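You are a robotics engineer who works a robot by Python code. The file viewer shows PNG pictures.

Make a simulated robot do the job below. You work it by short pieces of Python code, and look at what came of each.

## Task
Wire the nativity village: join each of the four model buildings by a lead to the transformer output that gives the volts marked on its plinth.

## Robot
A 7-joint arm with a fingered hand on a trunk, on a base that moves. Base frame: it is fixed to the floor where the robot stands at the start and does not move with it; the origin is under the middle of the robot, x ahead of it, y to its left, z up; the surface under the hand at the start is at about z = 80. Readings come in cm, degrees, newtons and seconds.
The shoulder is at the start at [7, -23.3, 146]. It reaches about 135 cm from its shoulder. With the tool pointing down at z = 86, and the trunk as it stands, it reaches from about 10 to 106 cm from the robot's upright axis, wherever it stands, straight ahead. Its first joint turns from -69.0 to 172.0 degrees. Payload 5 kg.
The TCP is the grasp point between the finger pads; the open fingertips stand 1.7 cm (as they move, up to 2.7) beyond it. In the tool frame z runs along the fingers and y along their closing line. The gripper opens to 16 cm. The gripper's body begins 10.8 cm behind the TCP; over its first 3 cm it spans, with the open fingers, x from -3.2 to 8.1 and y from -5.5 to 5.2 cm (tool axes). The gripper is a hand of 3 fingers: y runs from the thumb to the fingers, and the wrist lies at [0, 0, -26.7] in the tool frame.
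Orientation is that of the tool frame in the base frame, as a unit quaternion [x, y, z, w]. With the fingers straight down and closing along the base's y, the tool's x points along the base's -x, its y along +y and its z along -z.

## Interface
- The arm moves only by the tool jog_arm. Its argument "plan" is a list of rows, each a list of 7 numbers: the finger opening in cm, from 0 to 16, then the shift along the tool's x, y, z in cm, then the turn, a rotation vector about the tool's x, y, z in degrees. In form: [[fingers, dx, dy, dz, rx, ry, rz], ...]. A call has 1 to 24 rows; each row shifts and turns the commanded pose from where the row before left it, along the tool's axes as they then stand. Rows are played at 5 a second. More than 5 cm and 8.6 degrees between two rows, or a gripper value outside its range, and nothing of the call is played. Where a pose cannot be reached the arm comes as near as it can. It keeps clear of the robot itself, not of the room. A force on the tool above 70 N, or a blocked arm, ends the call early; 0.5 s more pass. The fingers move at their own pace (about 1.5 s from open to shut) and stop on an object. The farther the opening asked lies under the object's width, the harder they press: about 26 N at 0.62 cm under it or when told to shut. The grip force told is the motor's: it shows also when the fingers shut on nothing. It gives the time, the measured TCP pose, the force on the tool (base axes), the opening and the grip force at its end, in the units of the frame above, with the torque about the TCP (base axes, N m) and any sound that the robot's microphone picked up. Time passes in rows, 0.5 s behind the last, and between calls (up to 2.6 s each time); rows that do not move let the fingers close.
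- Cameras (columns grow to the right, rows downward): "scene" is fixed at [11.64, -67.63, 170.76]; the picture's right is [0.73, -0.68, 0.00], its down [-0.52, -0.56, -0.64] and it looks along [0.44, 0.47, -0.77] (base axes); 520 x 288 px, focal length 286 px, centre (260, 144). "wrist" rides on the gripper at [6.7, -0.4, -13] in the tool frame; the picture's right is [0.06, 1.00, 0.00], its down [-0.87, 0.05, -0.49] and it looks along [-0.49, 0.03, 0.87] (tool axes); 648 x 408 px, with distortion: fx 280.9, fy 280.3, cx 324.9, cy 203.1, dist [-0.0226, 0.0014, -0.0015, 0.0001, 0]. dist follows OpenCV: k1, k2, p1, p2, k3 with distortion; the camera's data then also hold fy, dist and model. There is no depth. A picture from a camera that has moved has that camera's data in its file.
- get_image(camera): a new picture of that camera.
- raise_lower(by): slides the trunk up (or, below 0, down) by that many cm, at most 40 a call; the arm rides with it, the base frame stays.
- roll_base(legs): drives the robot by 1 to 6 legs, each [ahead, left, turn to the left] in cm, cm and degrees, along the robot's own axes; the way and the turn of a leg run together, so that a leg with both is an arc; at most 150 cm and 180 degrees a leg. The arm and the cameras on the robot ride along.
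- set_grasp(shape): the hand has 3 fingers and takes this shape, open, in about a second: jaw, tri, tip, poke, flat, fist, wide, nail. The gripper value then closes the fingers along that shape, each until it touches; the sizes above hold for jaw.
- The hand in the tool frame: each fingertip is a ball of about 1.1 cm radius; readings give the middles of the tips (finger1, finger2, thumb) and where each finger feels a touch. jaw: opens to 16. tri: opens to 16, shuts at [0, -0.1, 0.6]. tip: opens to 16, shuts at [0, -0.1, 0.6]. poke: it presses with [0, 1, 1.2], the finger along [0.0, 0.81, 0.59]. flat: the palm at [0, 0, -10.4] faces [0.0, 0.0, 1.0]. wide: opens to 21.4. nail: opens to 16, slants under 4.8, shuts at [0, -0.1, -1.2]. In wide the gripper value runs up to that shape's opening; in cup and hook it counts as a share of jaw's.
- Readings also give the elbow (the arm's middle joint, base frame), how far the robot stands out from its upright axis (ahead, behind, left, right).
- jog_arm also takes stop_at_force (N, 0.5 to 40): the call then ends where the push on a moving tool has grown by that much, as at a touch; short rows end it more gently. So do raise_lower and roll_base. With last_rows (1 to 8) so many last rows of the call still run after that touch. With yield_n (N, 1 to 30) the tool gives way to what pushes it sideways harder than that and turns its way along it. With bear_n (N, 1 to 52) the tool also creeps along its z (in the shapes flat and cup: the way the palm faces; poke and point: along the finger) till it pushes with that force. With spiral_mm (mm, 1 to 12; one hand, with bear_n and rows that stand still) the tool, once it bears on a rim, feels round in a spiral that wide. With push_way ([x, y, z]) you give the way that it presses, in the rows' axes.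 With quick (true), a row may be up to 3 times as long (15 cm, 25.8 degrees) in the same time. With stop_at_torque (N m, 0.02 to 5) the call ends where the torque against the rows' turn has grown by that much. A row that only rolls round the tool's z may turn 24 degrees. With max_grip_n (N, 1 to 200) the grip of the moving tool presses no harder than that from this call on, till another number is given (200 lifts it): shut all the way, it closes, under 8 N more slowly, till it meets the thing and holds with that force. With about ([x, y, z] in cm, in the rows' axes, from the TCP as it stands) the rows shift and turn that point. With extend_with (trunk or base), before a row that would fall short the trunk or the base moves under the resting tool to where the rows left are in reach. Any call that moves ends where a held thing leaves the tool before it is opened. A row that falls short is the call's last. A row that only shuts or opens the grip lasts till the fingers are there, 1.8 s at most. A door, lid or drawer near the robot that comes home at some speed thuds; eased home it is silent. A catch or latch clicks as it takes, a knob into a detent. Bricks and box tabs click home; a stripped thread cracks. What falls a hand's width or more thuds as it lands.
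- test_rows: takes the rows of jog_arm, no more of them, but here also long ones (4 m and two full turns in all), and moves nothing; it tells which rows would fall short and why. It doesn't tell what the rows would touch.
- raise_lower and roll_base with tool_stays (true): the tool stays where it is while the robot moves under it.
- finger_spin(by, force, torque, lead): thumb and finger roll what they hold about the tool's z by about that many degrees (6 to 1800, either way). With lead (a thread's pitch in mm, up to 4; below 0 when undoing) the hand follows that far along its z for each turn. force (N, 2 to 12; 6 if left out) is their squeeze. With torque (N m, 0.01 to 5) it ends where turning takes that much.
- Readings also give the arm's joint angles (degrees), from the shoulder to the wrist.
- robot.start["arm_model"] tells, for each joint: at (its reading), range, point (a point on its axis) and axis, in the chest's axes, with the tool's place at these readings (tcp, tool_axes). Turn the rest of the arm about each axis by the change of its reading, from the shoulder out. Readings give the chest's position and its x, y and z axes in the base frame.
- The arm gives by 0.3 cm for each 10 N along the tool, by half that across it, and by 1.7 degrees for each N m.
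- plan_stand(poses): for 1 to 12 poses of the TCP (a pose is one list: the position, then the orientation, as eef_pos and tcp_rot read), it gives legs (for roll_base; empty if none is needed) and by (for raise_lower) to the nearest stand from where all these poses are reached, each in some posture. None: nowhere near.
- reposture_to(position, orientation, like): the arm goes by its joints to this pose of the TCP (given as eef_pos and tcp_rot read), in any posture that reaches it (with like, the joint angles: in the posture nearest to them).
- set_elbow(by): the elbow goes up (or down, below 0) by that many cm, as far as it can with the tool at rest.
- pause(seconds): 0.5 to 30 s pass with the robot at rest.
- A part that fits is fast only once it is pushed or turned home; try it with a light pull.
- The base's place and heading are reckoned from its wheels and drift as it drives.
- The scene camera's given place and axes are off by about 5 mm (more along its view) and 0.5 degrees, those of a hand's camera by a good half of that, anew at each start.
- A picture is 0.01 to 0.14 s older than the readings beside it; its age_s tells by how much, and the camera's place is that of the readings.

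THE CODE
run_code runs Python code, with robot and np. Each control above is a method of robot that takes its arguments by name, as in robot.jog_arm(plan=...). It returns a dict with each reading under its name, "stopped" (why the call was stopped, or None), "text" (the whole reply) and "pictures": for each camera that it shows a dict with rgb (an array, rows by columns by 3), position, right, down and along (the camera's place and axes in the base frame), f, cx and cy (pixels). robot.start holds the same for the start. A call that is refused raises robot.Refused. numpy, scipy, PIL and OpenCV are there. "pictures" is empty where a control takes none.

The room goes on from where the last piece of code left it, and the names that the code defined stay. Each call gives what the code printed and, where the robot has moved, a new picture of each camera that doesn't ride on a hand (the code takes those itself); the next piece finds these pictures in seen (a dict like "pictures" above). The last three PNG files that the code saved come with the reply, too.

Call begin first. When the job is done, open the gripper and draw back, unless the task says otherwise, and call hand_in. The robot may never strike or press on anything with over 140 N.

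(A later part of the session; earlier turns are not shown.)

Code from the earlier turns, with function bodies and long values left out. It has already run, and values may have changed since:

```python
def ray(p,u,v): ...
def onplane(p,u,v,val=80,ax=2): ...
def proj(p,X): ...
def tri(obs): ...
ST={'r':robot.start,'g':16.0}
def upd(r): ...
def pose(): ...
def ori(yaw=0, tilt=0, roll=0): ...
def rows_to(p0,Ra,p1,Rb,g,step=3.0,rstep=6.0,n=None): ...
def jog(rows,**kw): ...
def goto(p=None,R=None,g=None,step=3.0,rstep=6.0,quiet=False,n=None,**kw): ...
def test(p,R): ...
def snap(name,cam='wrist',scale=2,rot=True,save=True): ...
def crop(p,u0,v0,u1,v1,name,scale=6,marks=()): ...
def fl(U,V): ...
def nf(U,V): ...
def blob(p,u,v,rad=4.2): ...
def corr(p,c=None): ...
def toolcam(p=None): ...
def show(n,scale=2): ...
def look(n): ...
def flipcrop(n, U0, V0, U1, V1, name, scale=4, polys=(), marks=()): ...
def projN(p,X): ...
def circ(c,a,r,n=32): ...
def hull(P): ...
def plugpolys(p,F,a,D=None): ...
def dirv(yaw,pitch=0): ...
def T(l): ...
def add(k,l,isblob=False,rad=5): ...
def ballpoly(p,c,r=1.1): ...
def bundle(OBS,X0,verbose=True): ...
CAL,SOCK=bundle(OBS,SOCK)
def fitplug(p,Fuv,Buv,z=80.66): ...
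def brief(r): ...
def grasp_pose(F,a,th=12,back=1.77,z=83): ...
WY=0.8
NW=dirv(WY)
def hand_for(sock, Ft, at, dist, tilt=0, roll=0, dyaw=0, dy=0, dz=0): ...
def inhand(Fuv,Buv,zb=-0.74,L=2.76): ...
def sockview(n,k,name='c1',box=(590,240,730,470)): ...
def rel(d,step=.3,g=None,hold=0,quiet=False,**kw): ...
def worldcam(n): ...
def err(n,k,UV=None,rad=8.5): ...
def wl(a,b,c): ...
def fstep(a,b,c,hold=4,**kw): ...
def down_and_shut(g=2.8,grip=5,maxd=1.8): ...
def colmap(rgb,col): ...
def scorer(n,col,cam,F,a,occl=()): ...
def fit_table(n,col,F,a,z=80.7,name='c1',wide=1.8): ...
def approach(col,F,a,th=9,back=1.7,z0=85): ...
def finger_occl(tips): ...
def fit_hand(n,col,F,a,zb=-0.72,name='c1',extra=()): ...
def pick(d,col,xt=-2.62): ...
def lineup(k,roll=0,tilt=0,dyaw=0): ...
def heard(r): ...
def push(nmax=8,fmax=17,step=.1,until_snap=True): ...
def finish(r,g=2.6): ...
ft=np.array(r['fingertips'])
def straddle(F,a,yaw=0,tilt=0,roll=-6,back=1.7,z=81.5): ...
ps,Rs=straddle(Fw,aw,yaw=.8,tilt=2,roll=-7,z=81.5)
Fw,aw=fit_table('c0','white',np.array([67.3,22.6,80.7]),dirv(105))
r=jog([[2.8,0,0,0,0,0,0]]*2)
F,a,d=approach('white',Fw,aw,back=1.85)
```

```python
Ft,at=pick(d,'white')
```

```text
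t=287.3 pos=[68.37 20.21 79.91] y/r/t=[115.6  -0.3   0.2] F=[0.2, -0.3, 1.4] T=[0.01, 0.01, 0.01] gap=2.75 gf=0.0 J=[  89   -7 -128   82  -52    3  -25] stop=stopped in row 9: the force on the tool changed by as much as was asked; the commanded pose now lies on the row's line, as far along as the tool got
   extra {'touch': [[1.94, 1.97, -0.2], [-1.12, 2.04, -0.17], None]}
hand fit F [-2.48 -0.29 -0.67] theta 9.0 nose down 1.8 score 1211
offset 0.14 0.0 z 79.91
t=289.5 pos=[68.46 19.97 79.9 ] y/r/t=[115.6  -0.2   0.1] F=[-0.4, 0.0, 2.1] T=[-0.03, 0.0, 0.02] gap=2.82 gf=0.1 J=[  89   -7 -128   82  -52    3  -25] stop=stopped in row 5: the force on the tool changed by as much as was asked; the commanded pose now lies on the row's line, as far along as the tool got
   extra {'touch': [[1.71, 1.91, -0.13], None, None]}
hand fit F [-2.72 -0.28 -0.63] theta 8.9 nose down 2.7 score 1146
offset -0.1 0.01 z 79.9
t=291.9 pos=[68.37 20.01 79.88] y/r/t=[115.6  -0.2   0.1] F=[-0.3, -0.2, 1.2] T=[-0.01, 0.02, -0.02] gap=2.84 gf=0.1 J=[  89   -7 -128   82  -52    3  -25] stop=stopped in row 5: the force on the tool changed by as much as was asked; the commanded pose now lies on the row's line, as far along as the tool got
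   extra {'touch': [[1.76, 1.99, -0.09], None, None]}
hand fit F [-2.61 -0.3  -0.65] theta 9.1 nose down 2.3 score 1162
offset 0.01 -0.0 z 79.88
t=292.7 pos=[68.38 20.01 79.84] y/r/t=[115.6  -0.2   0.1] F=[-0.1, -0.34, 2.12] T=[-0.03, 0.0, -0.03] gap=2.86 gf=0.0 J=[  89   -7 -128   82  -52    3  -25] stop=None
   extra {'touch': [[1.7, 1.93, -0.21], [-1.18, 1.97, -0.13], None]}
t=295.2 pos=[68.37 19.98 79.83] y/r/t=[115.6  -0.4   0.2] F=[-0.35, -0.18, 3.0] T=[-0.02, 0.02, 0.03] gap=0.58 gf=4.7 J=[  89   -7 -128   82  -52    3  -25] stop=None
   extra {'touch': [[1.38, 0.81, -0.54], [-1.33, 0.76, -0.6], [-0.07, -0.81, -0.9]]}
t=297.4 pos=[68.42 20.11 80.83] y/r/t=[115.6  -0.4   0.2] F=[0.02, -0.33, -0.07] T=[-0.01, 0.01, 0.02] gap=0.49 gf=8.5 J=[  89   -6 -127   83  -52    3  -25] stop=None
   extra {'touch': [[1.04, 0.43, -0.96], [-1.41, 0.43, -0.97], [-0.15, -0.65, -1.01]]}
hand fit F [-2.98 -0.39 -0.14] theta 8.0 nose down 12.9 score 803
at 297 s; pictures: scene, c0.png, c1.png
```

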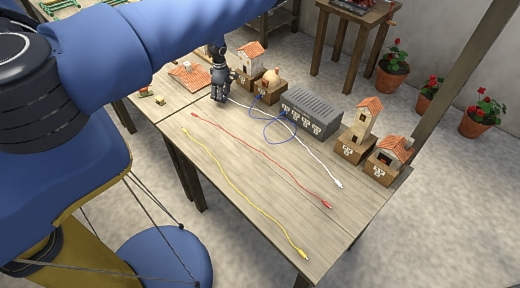

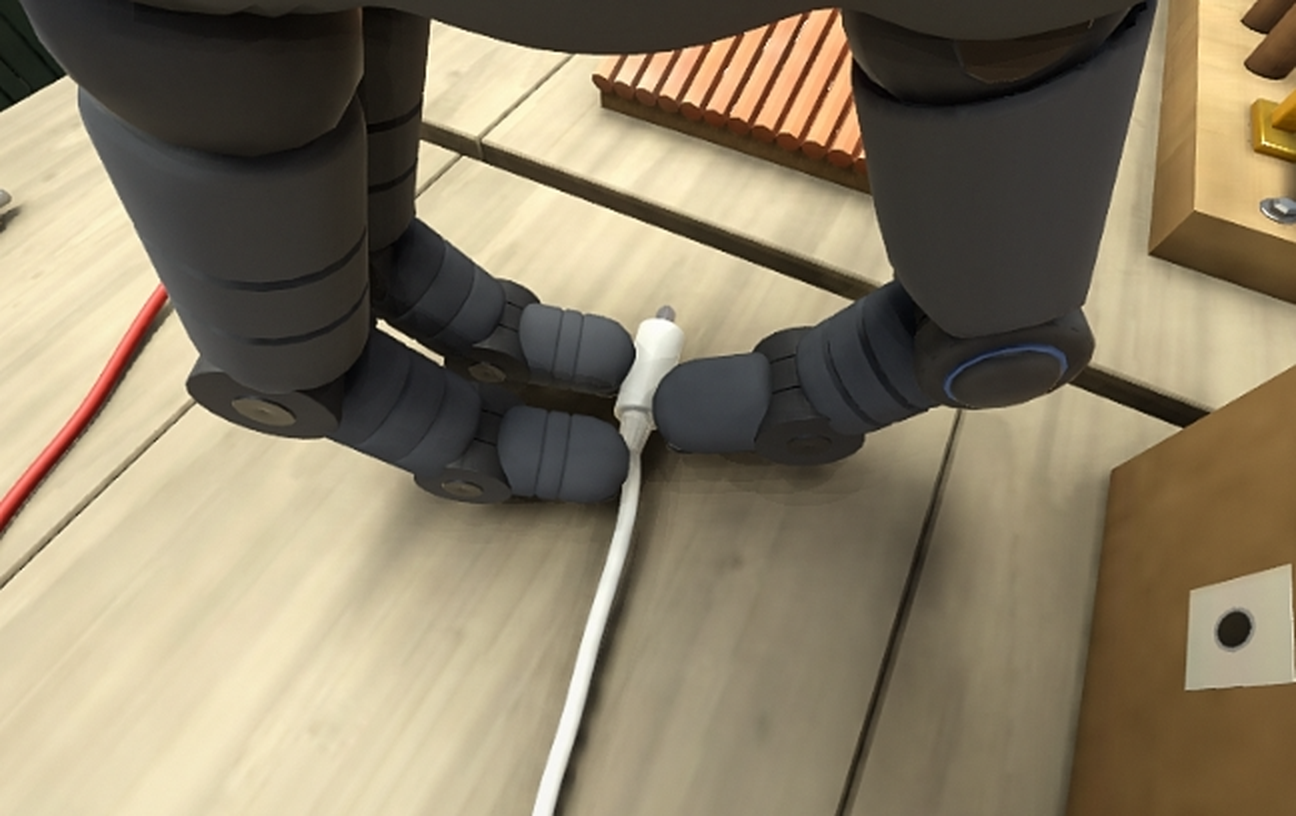

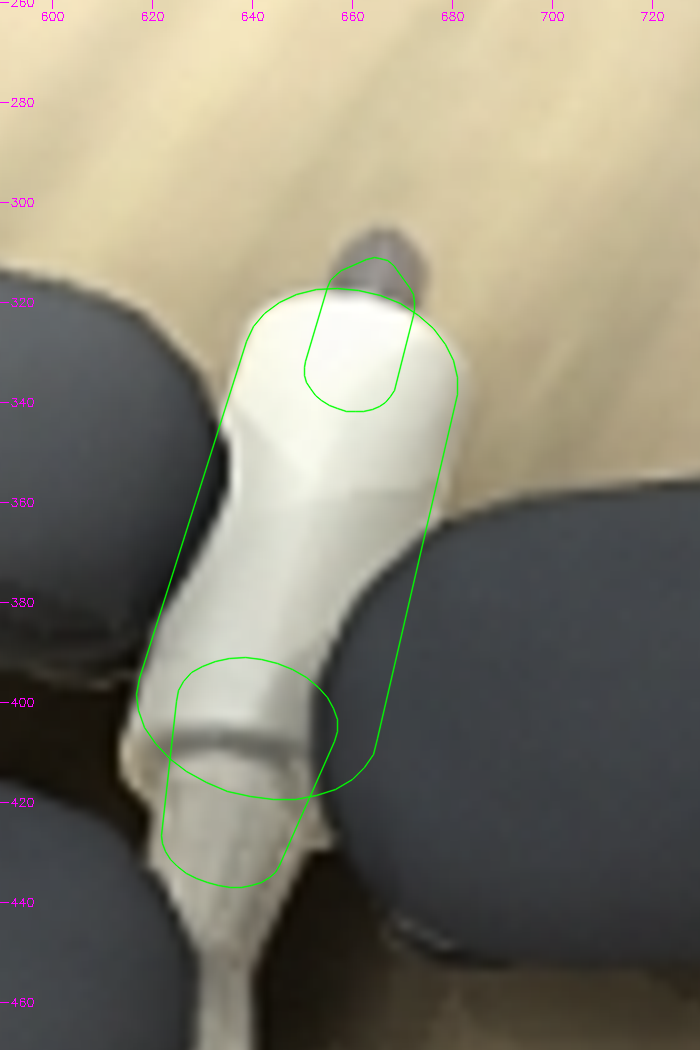

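```python
Ft,at=inhand((660.5,331),(638,416),-0.76)
p0,Rc=pose()
goto(p0+[0,0,3.5],Rc,g=0,step=.8,quiet=True)
goto([67,20.5,84.5],ori(50,0),step=1,rstep=4,quiet=True)
p1,R1=hand_for(SOCK['H'],Ft,at,4.5,tilt=2)
goto(p1+[0,0,.5],R1,step=1,rstep=4)
r=jog([[0,0,0,0,0,0,0]]*6,max_grip_n=18); brief(r)
look('c0')
sockview('c0','H',box=(590,260,730,470));
```

```text
inhand F [-2.64 -0.43 -0.75] theta 9.5 nose down 0.2
t=305.2 pos=[72.27 20.15 83.29] y/r/t=[10.3 -0.4  2.3] F=[0.1, 0.7, 0.1] T=[-0.02, -0.03, 0.02] gap=0.46 gf=8.0 J=[  80   -1 -109   78  -69   -8   69] stop=None
   extra {'touch': [[0.98, 0.38, -0.91], [-1.38, 0.38, -1.02], [-0.07, -0.71, -1.01]]}
t=306.4 pos=[72.25 20.15 83.29] y/r/t=[10.4 -0.4  2.3] F=[-0.01, -0.04, -0.16] T=[-0.03, 0.02, 0.01] gap=0.41 gf=12.3 J=[  80   -1 -109   78  -69   -8   69] stop=None
   extra {'touch': [[0.98, 0.42, -0.89], [-1.42, 0.24, -1.03], [-0.05, -0.71, -0.99]]}
at 306 s; pictures: scene, c0.png, c1.png
```

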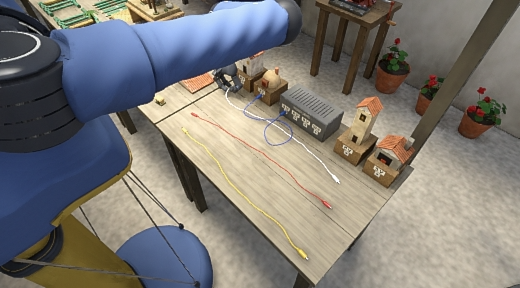

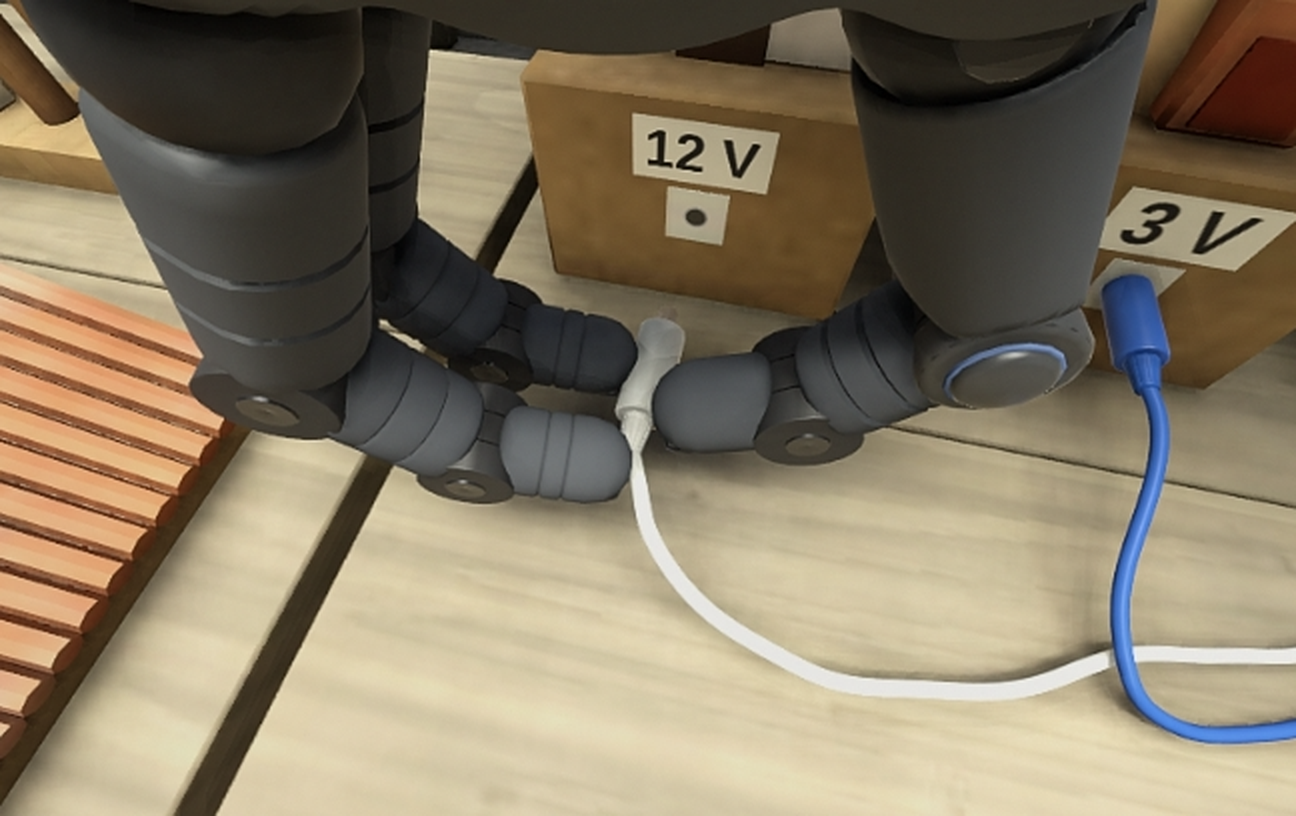

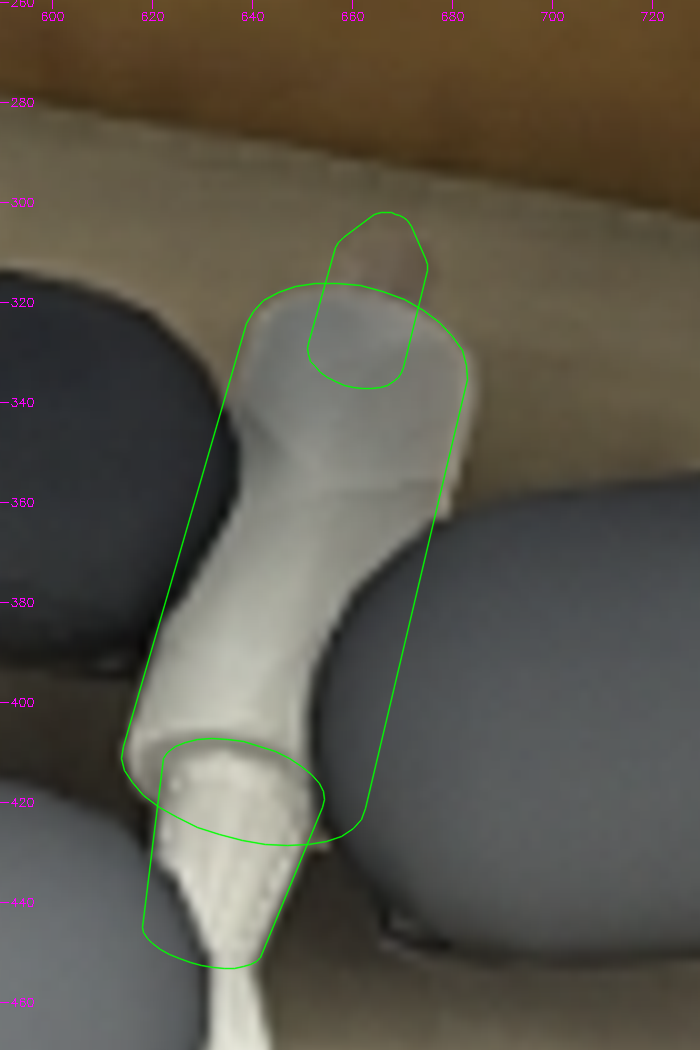

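```python
Ft,at=inhand((661,332),(638,416),-0.76)
e,ez=lineup('H',roll=-4,tilt=2.5)
```

```text
inhand F [-2.64 -0.44 -0.71] theta 9.8 nose down 1.0
t=308.6 pos=[75.44 20.19 82.87] y/r/t=[10.5 -4.4  2.7] F=[0.7, -0.2, -0.1] T=[0.0, 0.03, 0.05] gap=0.41 gf=12.8 J=[  81   -5 -111   71  -71   -6   67] stop=None
   extra {'touch': [[1.0, 0.4, -0.89], [-1.46, 0.27, -1.04], [-0.25, -0.74, -1.02]]}
hole px 676.6 281.7 hole [80.2  20.28 83.64] tip->hole (in,left,up) [ 1.2  -0.03 -0.16] axis [0.999, 0.017, 0.044]
ez by pose 0.09
t=310.3 pos=[76.08 20.07 82.84] y/r/t=[10.6 -4.3  2.8] F=[0.23, -0.17, 0.12] T=[0.0, 0.0, 0.06] gap=0.41 gf=12.6 J=[  81   -5 -111   70  -71   -6   66] stop=None
   extra {'touch': [[0.94, 0.37, -0.88], [-1.41, 0.29, -1.05], [-0.2, -0.7, -1.04]]}
hole px 671.4 293.1 hole [80.2  20.21 83.75] tip->hole (in,left,up) [ 0.55  0.01 -0.01] axis [0.999, 0.017, 0.044]
ez by pose 0.13
at 310 s; pictures: scene, c0.png, c1.png
```

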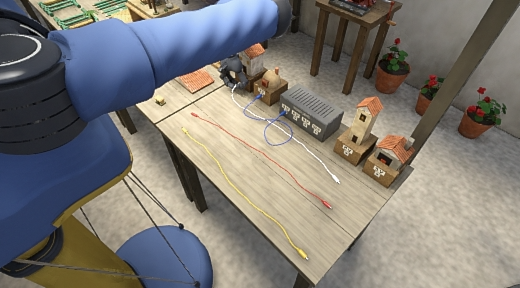

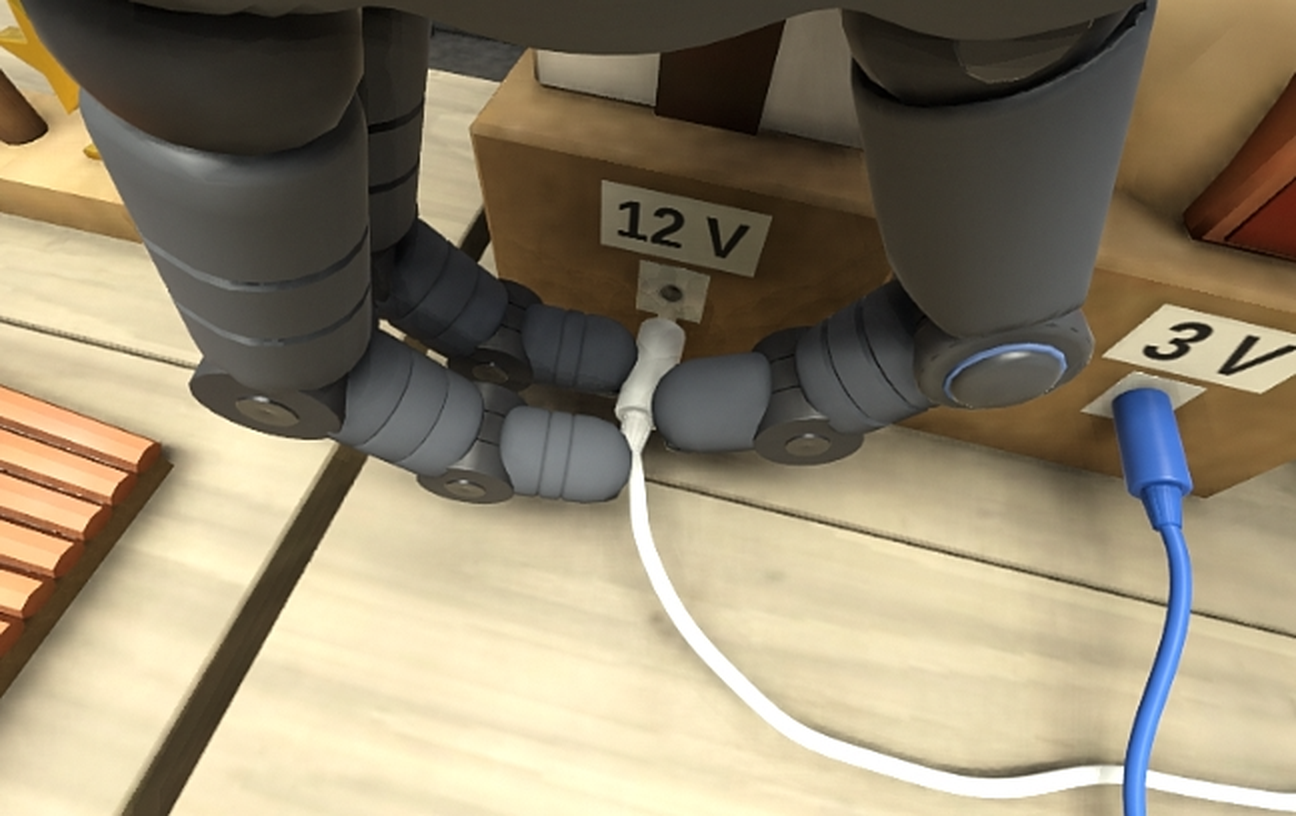

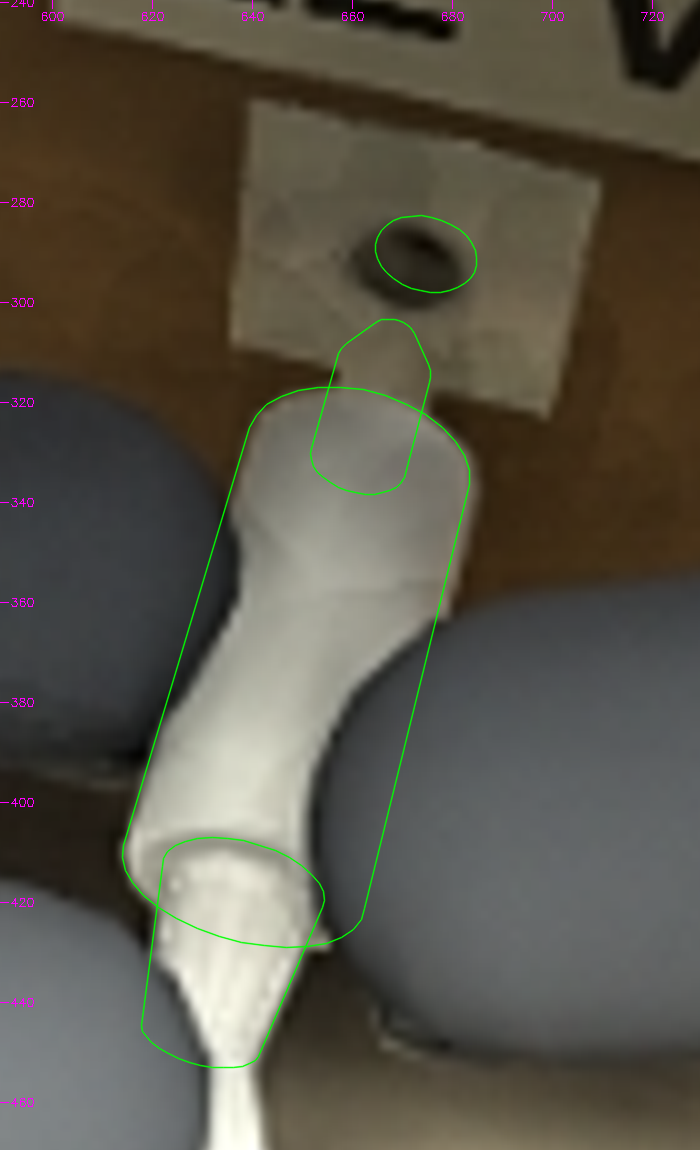

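```python
rel(wl(.35,0,.05),hold=2)
r,sn=push(8,fmax=5)
look('c0'); sockview('c0','H');
```

```text
t=311.2 pos=[76.48 20.12 82.87] y/r/t=[10.5 -4.3  2.8] F=[0.13, -0.27, 0.13] T=[-0.01, 0.0, 0.02] gap=0.41 gf=12.6 J=[  81   -5 -111   70  -71   -6   66] stop=None
   extra {'touch': [[0.97, 0.45, -0.94], [-1.44, 0.3, -1.05], [-0.12, -0.74, -1.04]]}
step (0.1, 0.0, 0.0) pos=[76.47 20.12 82.87] F=[-0.34, 0.11, -0.2] T=[0.02, 0.0, 0.01] gap=0.41 gf=12.7  
step (0.1, 0.0, 0.0) pos=[76.65 19.96 83.04] F=[-0.77, 0.14, 0.4] T=[0.03, -0.01, 0.02] gap=0.3 gf=12.5  
step (0.1, 0.0, 0.0) pos=[76.69 20.07 82.86] F=[-2.34, -0.14, -0.31] T=[-0.01, -0.03, 0.01] gap=0.14 gf=17.5  
step (0.1, 0.0, 0.0) pos=[76.85 19.98 82.98] F=[-3.12, -0.38, -0.29] T=[0.01, -0.02, -0.01] gap=0.13 gf=18.0  
step (0.1, 0.0, 0.0) pos=[76.88 19.99 82.94] F=[-5.61, -0.55, -0.3] T=[-0.01, -0.07, -0.01] gap=0.12 gf=18.1
at 317 s; pictures: scene, c0.png, c1.png
```

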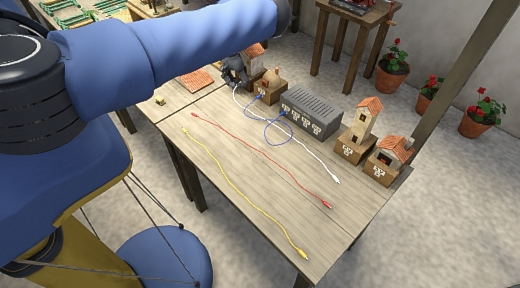

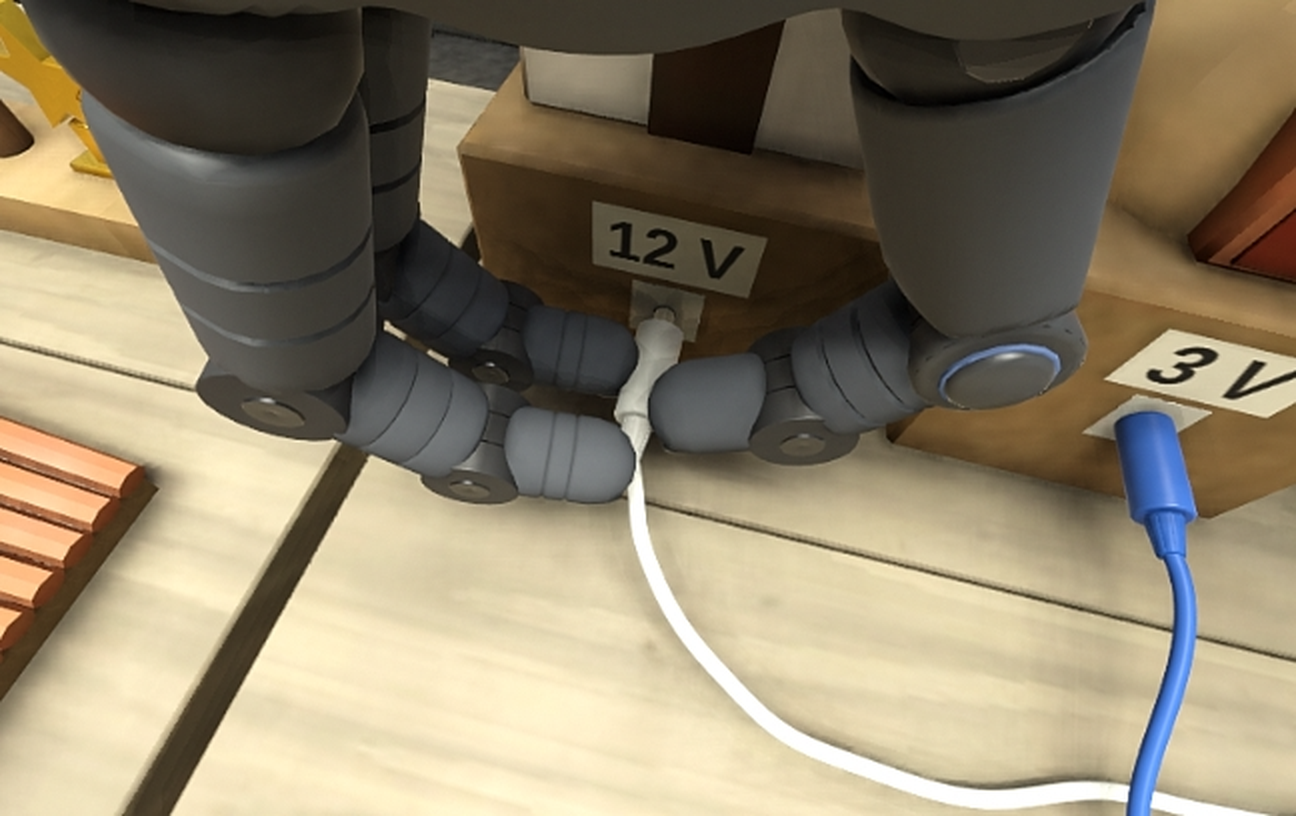

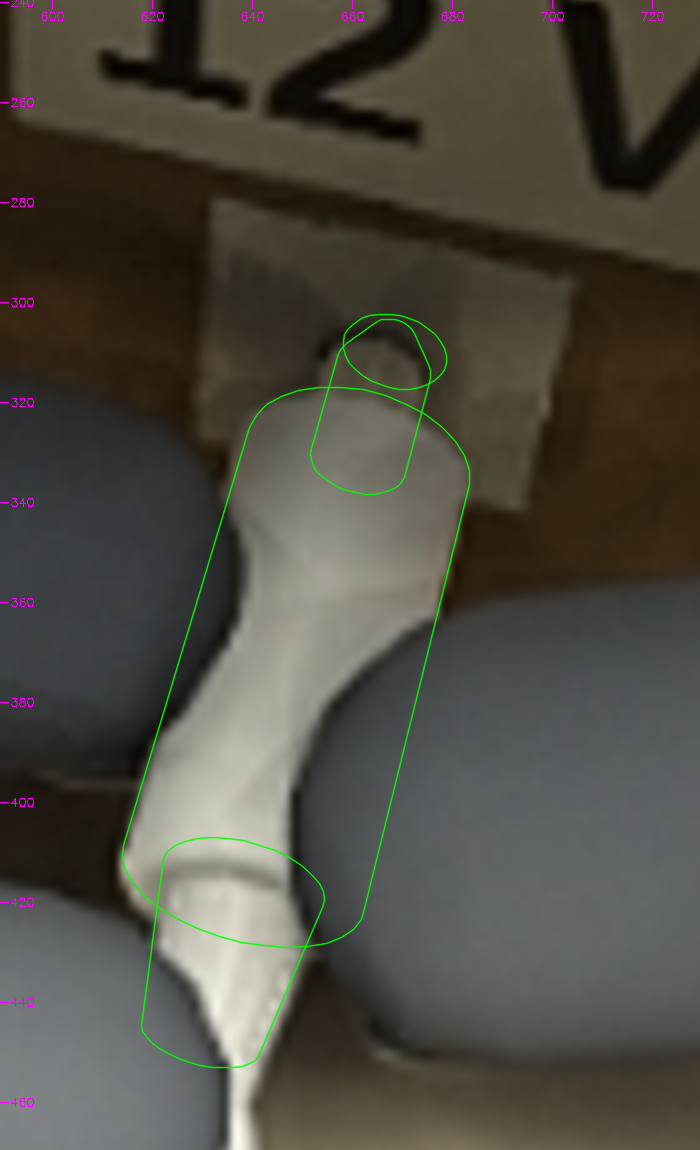

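```python
fstep(0,0,.08)
r,sn=push(14,fmax=17)
print(sn)
look('c0'); sockview('c0','H');
```

```text
step (0, 0, 0.08) pos=[76.9  19.99 82.96] F=[-6.68, -0.6, -0.53] T=[-0.01, -0.03, -0.01] gap=0.12 gf=17.7  
step (0.1, 0.0, 0.0) pos=[76.9  19.99 82.98] F=[-6.44, -0.73, -1.03] T=[0.02, -0.04, 0.0] gap=0.12 gf=18.2  
step (0.1, -0.022, -0.041) pos=[76.86 20.08 83.02] F=[-10.16, -0.78, -0.26] T=[0.01, -0.06, -0.02] gap=0.13 gf=17.2  
step (0.1, -0.022, 0.0) pos=[76.88 20.09 83.03] F=[-11.18, -1.22, -0.7] T=[0.03, -0.1, -0.01] gap=0.13 gf=18.3  
step (0.1, -0.037, -0.028) pos=[77.03 20.16 82.91] F=[-16.25, -0.95, 0.87] T=[0.06, -0.15, -0.03] gap=0.13 gf=18.2  
step (0.1, -0.025, 0.035) pos=[77.04 20.15 82.93] F=[-16.81, -1.88, -0.13] T=[0.01, -0.15, -0.02] gap=0.13 gf=18.0  
step (0.1, -0.058, 0.0) pos=[77.06 20.12 82.93] F=[-18.49, -0.62, -0.38] T=[0.0, -0.11, -0.01] gap=0.13 gf=17.9  
False
at 326 s; pictures: scene, c0.png, c1.png
```

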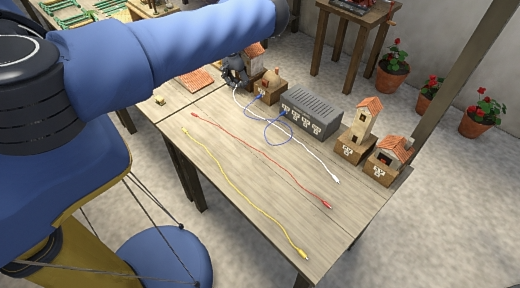

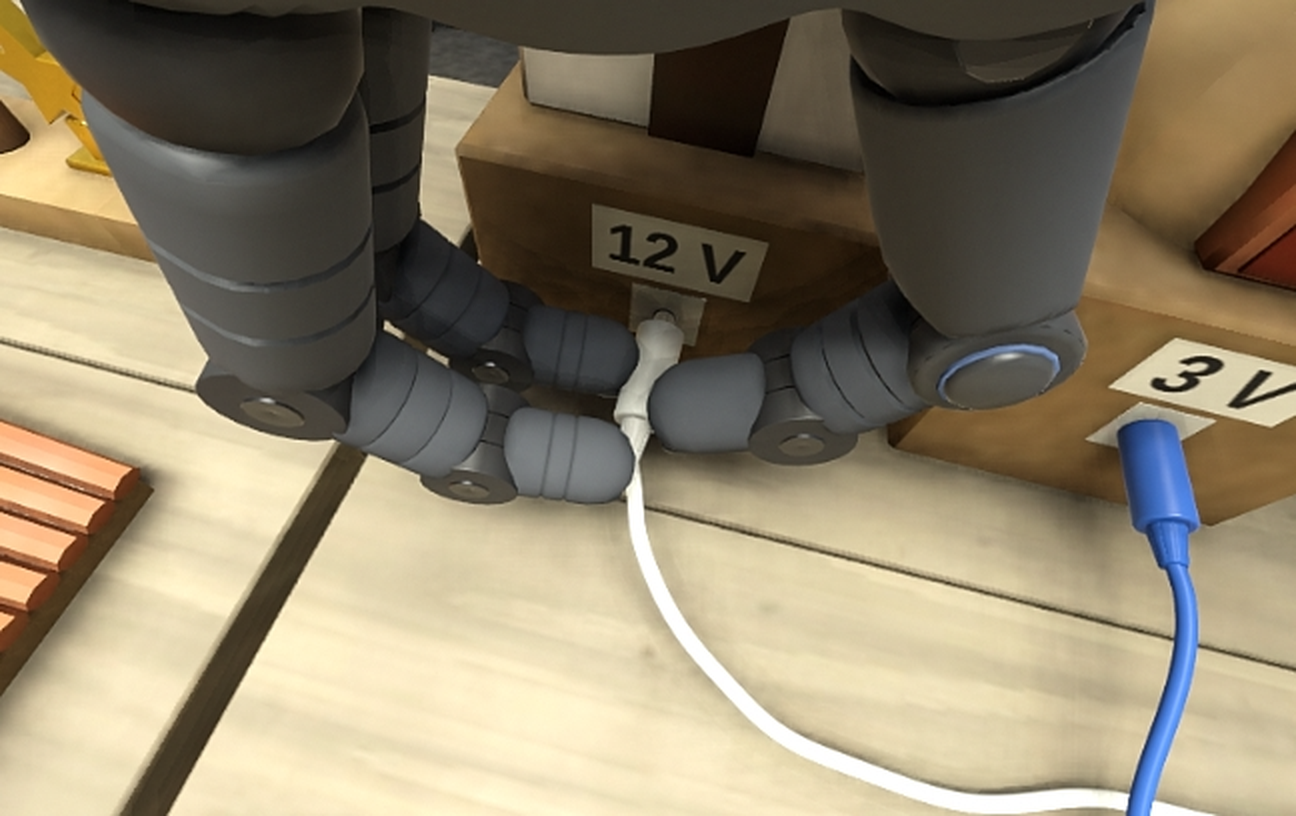

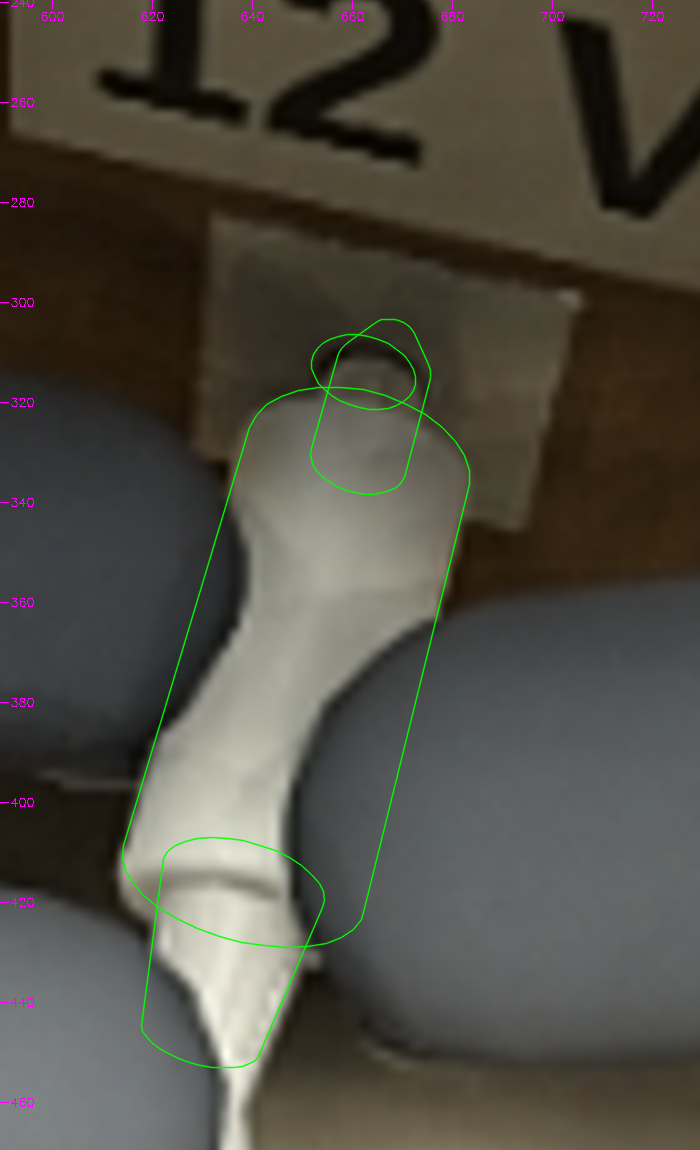

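```python
def turn_about(point_t,axis_w,deg,n=None,hold=3,**kw):
    p0,Rc=pose(); ax=Rc.inv().apply(axis_w); n=n or int(max(1,np.ceil(abs(deg)/.7)))
    g=ST['g']
    r=jog([[g,0,0,0,*map(float,ax*deg/n)]]*n+[[g,0,0,0,0,0,0]]*hold,about=[float(x) for x in point_t],**kw); brief(r); return r
fstep(-.55,0,0)
Ft,at=inhand((659,334.5),(636,423),-0.5)
r=turn_about(Ft+at*.8,dirv(WY+90),4.0,stop_at_force=6)
look('c0'); sockview('c0','H');
```

```text
step (-0.55, 0, 0) pos=[77.01 20.04 82.97] F=[-4.67, 0.91, -0.69] T=[0.03, -0.01, -0.01] gap=0.11 gf=18.1  
inhand F [-2.57 -0.39 -0.69] theta 9.8 nose down -3.9
t=329.6 pos=[76.88 20.   83.32] y/r/t=[11.2 -3.9 -1.2] F=[-3.43, 0.38, -0.33] T=[-0.02, -0.03, 0.05] gap=0.11 gf=18.5 J=[  81   -6 -110   65  -72   -1   62] stop=None
   extra {'touch': [[1.06, 0.28, -0.45], [-1.41, 0.41, -0.9], [-0.32, -0.61, -0.7]]}
at 330 s; pictures: scene, c0.png, c1.png
```

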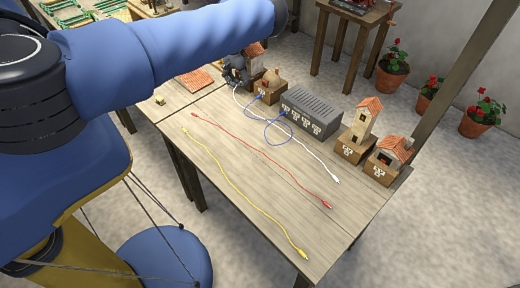

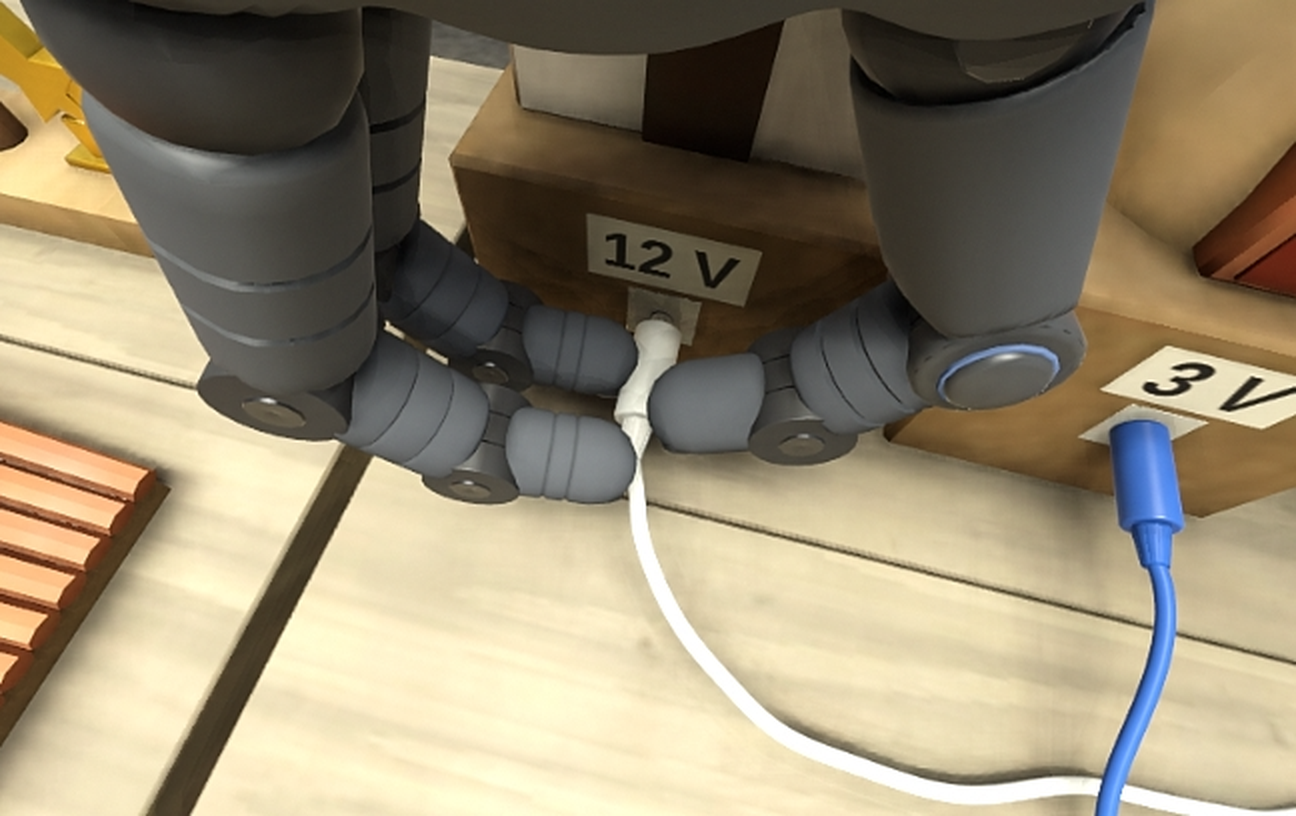

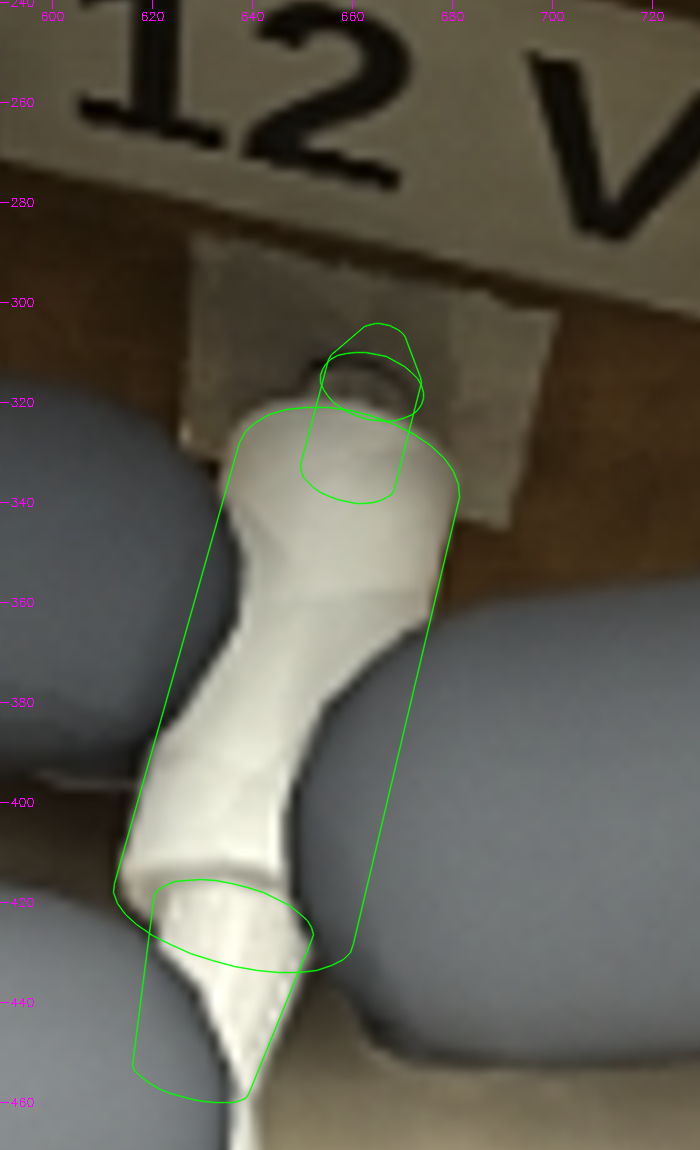

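```python
r,sn=push(14,fmax=18)
print(sn)
look('c0'); sockview('c0','H');
```

```text
step (0.1, 0.0, 0.0) pos=[76.88 20.   83.32] F=[-3.66, 0.44, -0.29] T=[0.0, -0.01, 0.01] gap=0.11 gf=17.7  
step (0.1, 0.0, 0.0) pos=[76.9  20.01 83.28] F=[-7.66, 0.3, 0.31] T=[0.03, -0.03, 0.02] gap=0.11 gf=17.9  
step (0.1, 0.0, 0.0) pos=[77.04 20.03 83.12] F=[-10.26, -0.42, 0.86] T=[-0.01, -0.08, 0.01] gap=0.11 gf=18.0  
step (0.1, 0.0, 0.034) pos=[77.07 20.04 83.14] F=[-11.77, -1.16, -0.04] T=[0.0, -0.1, -0.01] gap=0.11 gf=18.1  
step (0.1, -0.035, 0.0) pos=[77.15 20.06 83.25] F=[-13.59, -0.19, -0.27] T=[0.04, -0.09, 0.05] gap=0.11 gf=17.9  
step (0.1, 0.0, 0.0) pos=[77.3  20.06 83.28] F=[-11.84, 0.24, -0.17] T=[0.03, -0.06, 0.03] gap=0.11 gf=18.1  
step (0.1, 0.0, 0.0) pos=[77.5  19.95 83.21] F=[-10.37, 0.12, -0.2] T=[-0.03, -0.05, 0.05] gap=0.1 gf=17.9  ['heard: snap']
True
at 338 s; pictures: scene, c0.png, c1.png
```

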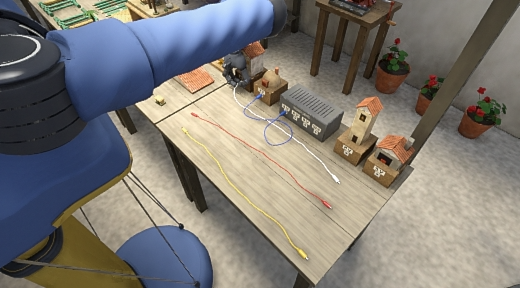

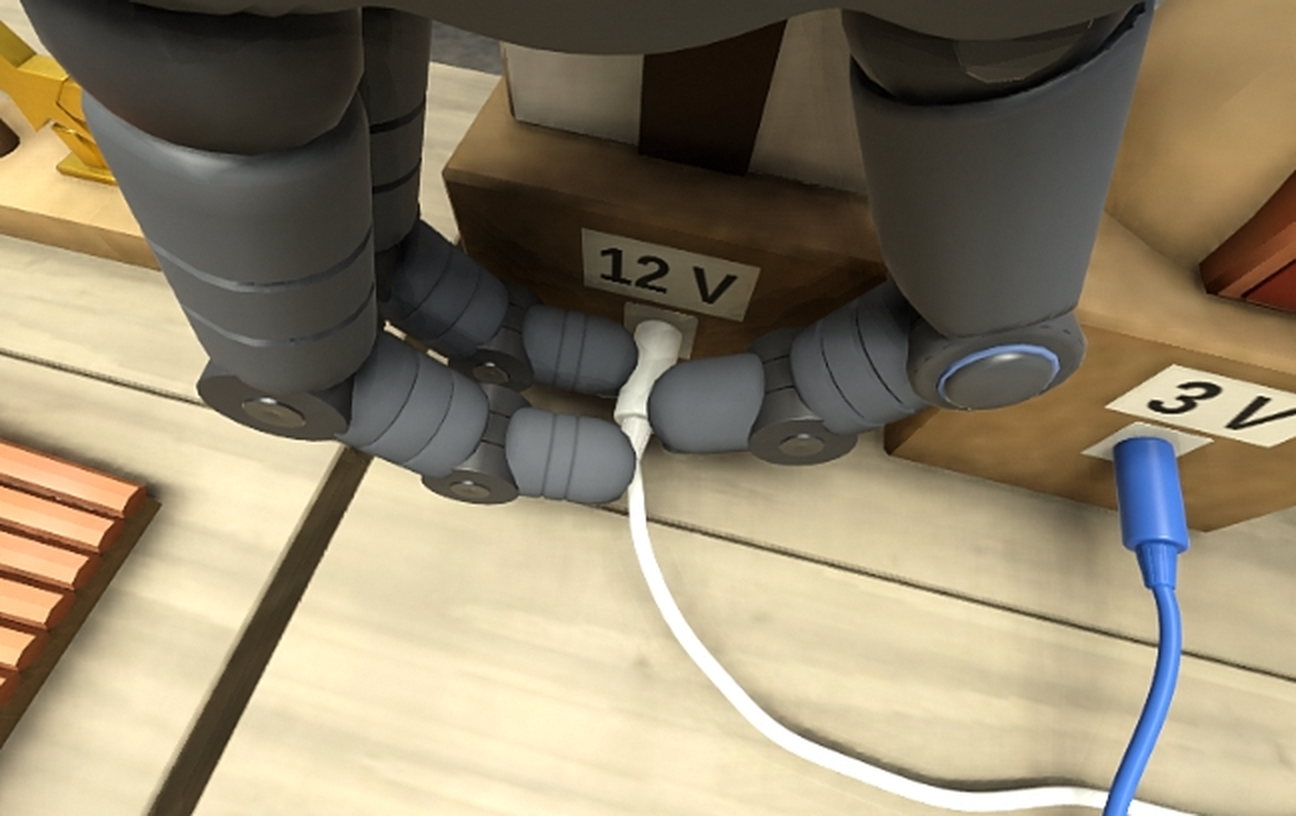

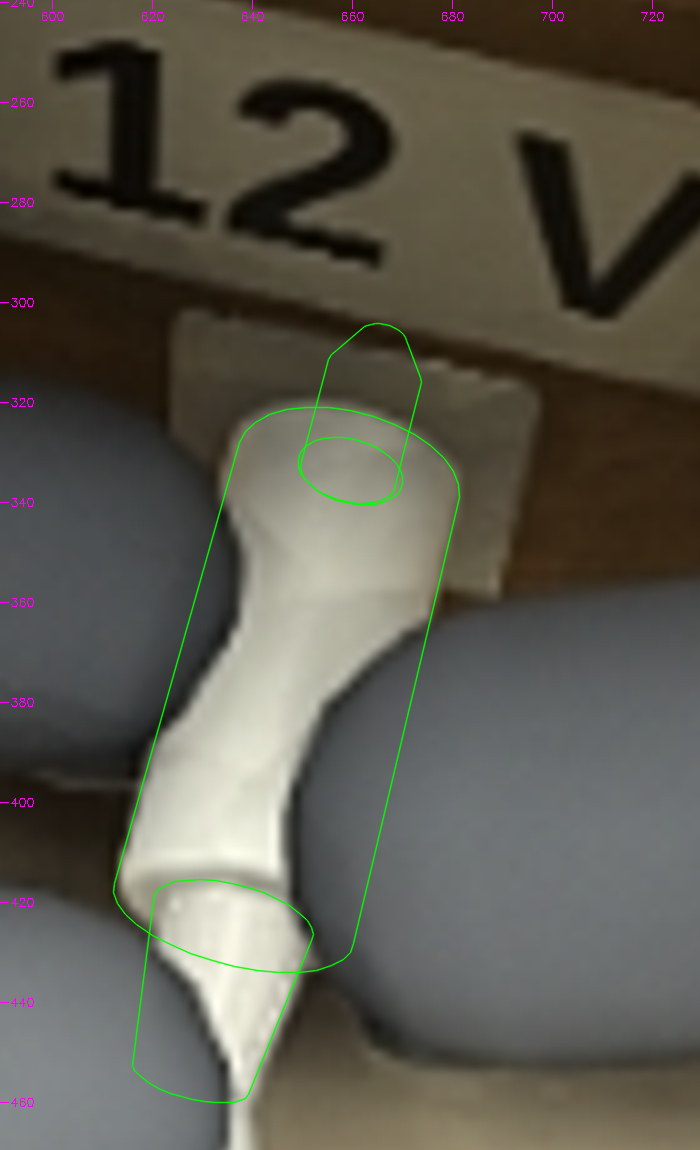

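```python
def finish(r,g=2.0):
    for i in range(3):
        r=fstep(.1,0,0)
        if -np.array(r['mean force'])@NW>16: break
    f=-np.array(r['mean force'])@NW
    r=fstep(float(round(-(f-3)/27,2)),0,0)
    for i in range(6):
        if np.array(r['mean force'])@NW>2.2: break
        r=fstep(-.08,0,0)
    f=np.array(r['mean force'])@NW
    r=fstep(float(round(min(f/30,.15),2)),0,0)
    r=jog([[g,0,0,0,0,0,0]]*4); brief(r)
    r=rel(wl(-.6,0,1.0),quiet=True,step=.3,stop_at_force=4)
    assert not r['stopped']
    r=rel(wl(-2,0,3),step=.8,stop_at_force=4)
    assert not r['stopped']
finish(r)
goto([69,18,93],ori(0,0),quiet=True)
goto([67,-42,91],ori(0,0),g=10)
rel([0,0,0],hold=3,quiet=True)
look('c0')
Fw,aw=fit_table('c0','white',np.array([69.5,-46,80.7]),dirv(-105))
```

```text
step (0.1, 0, 0) pos=[77.51 19.96 83.19] F=[-13.03, -0.26, 1.55] T=[-0.01, -0.05, 0.05] gap=0.11 gf=18.4  
step (0.1, 0, 0) pos=[77.52 19.97 83.21] F=[-13.53, -0.31, -0.1] T=[-0.01, -0.03, -0.01] gap=0.1 gf=17.4  
step (0.1, 0, 0) pos=[77.53 19.98 83.23] F=[-17.42, -0.88, 0.45] T=[0.01, -0.09, -0.06] gap=0.1 gf=18.3  
step (-0.53, 0, 0) pos=[77.38 20.06 83.52] F=[-1.71, 1.69, 0.81] T=[0.01, -0.02, 0.04] gap=0.1 gf=18.2  
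step (-0.08, 0, 0) pos=[77.37 20.06 83.53] F=[0.91, 2.31, 0.55] T=[-0.03, 0.0, 0.02] gap=0.1 gf=17.7  
step (-0.08, 0, 0) pos=[77.36 20.07 83.53] F=[2.6, 1.6, 0.64] T=[0.0, 0.02, 0.0] gap=0.1 gf=18.0  
step (0.09, 0, 0) pos=[77.36 20.05 83.53] F=[1.56, 1.94, 0.01] T=[-0.01, 0.02, 0.06] gap=0.1 gf=17.7  
t=348.0 pos=[77.32 20.06 83.32] y/r/t=[10.8 -4.  -1.2] F=[0.31, 0.48, -0.02] T=[-0.01, 0.0, 0.0] gap=2.01 gf=0.1 J=[  81   -6 -111   65  -72   -1   62] stop=None
t=351.0 pos=[74.69 20.03 87.37] y/r/t=[10.8 -3.9 -1.1] F=[0.2, 0.0, -0.6] T=[-0.03, -0.04, 0.0] gap=2.01 gf=0.1 J=[  85   -5 -112   72  -72    1   68] stop=None
t=356.6 pos=[ 67.08 -41.69  91.25] y/r/t=[ 0.2 -0.1 -0. ] F=[0.5, -0.3, 0.5] T=[0.0, 0.0, 0.0] gap=9.79 gf=0.0 J=[  90   57 -117  106  -64   -8   47] stop=None
table fit [ 70.37 -45.33  80.7 ] yaw -105.1 score 431
at 358 s; pictures: scene, c0.png, c1.png
```

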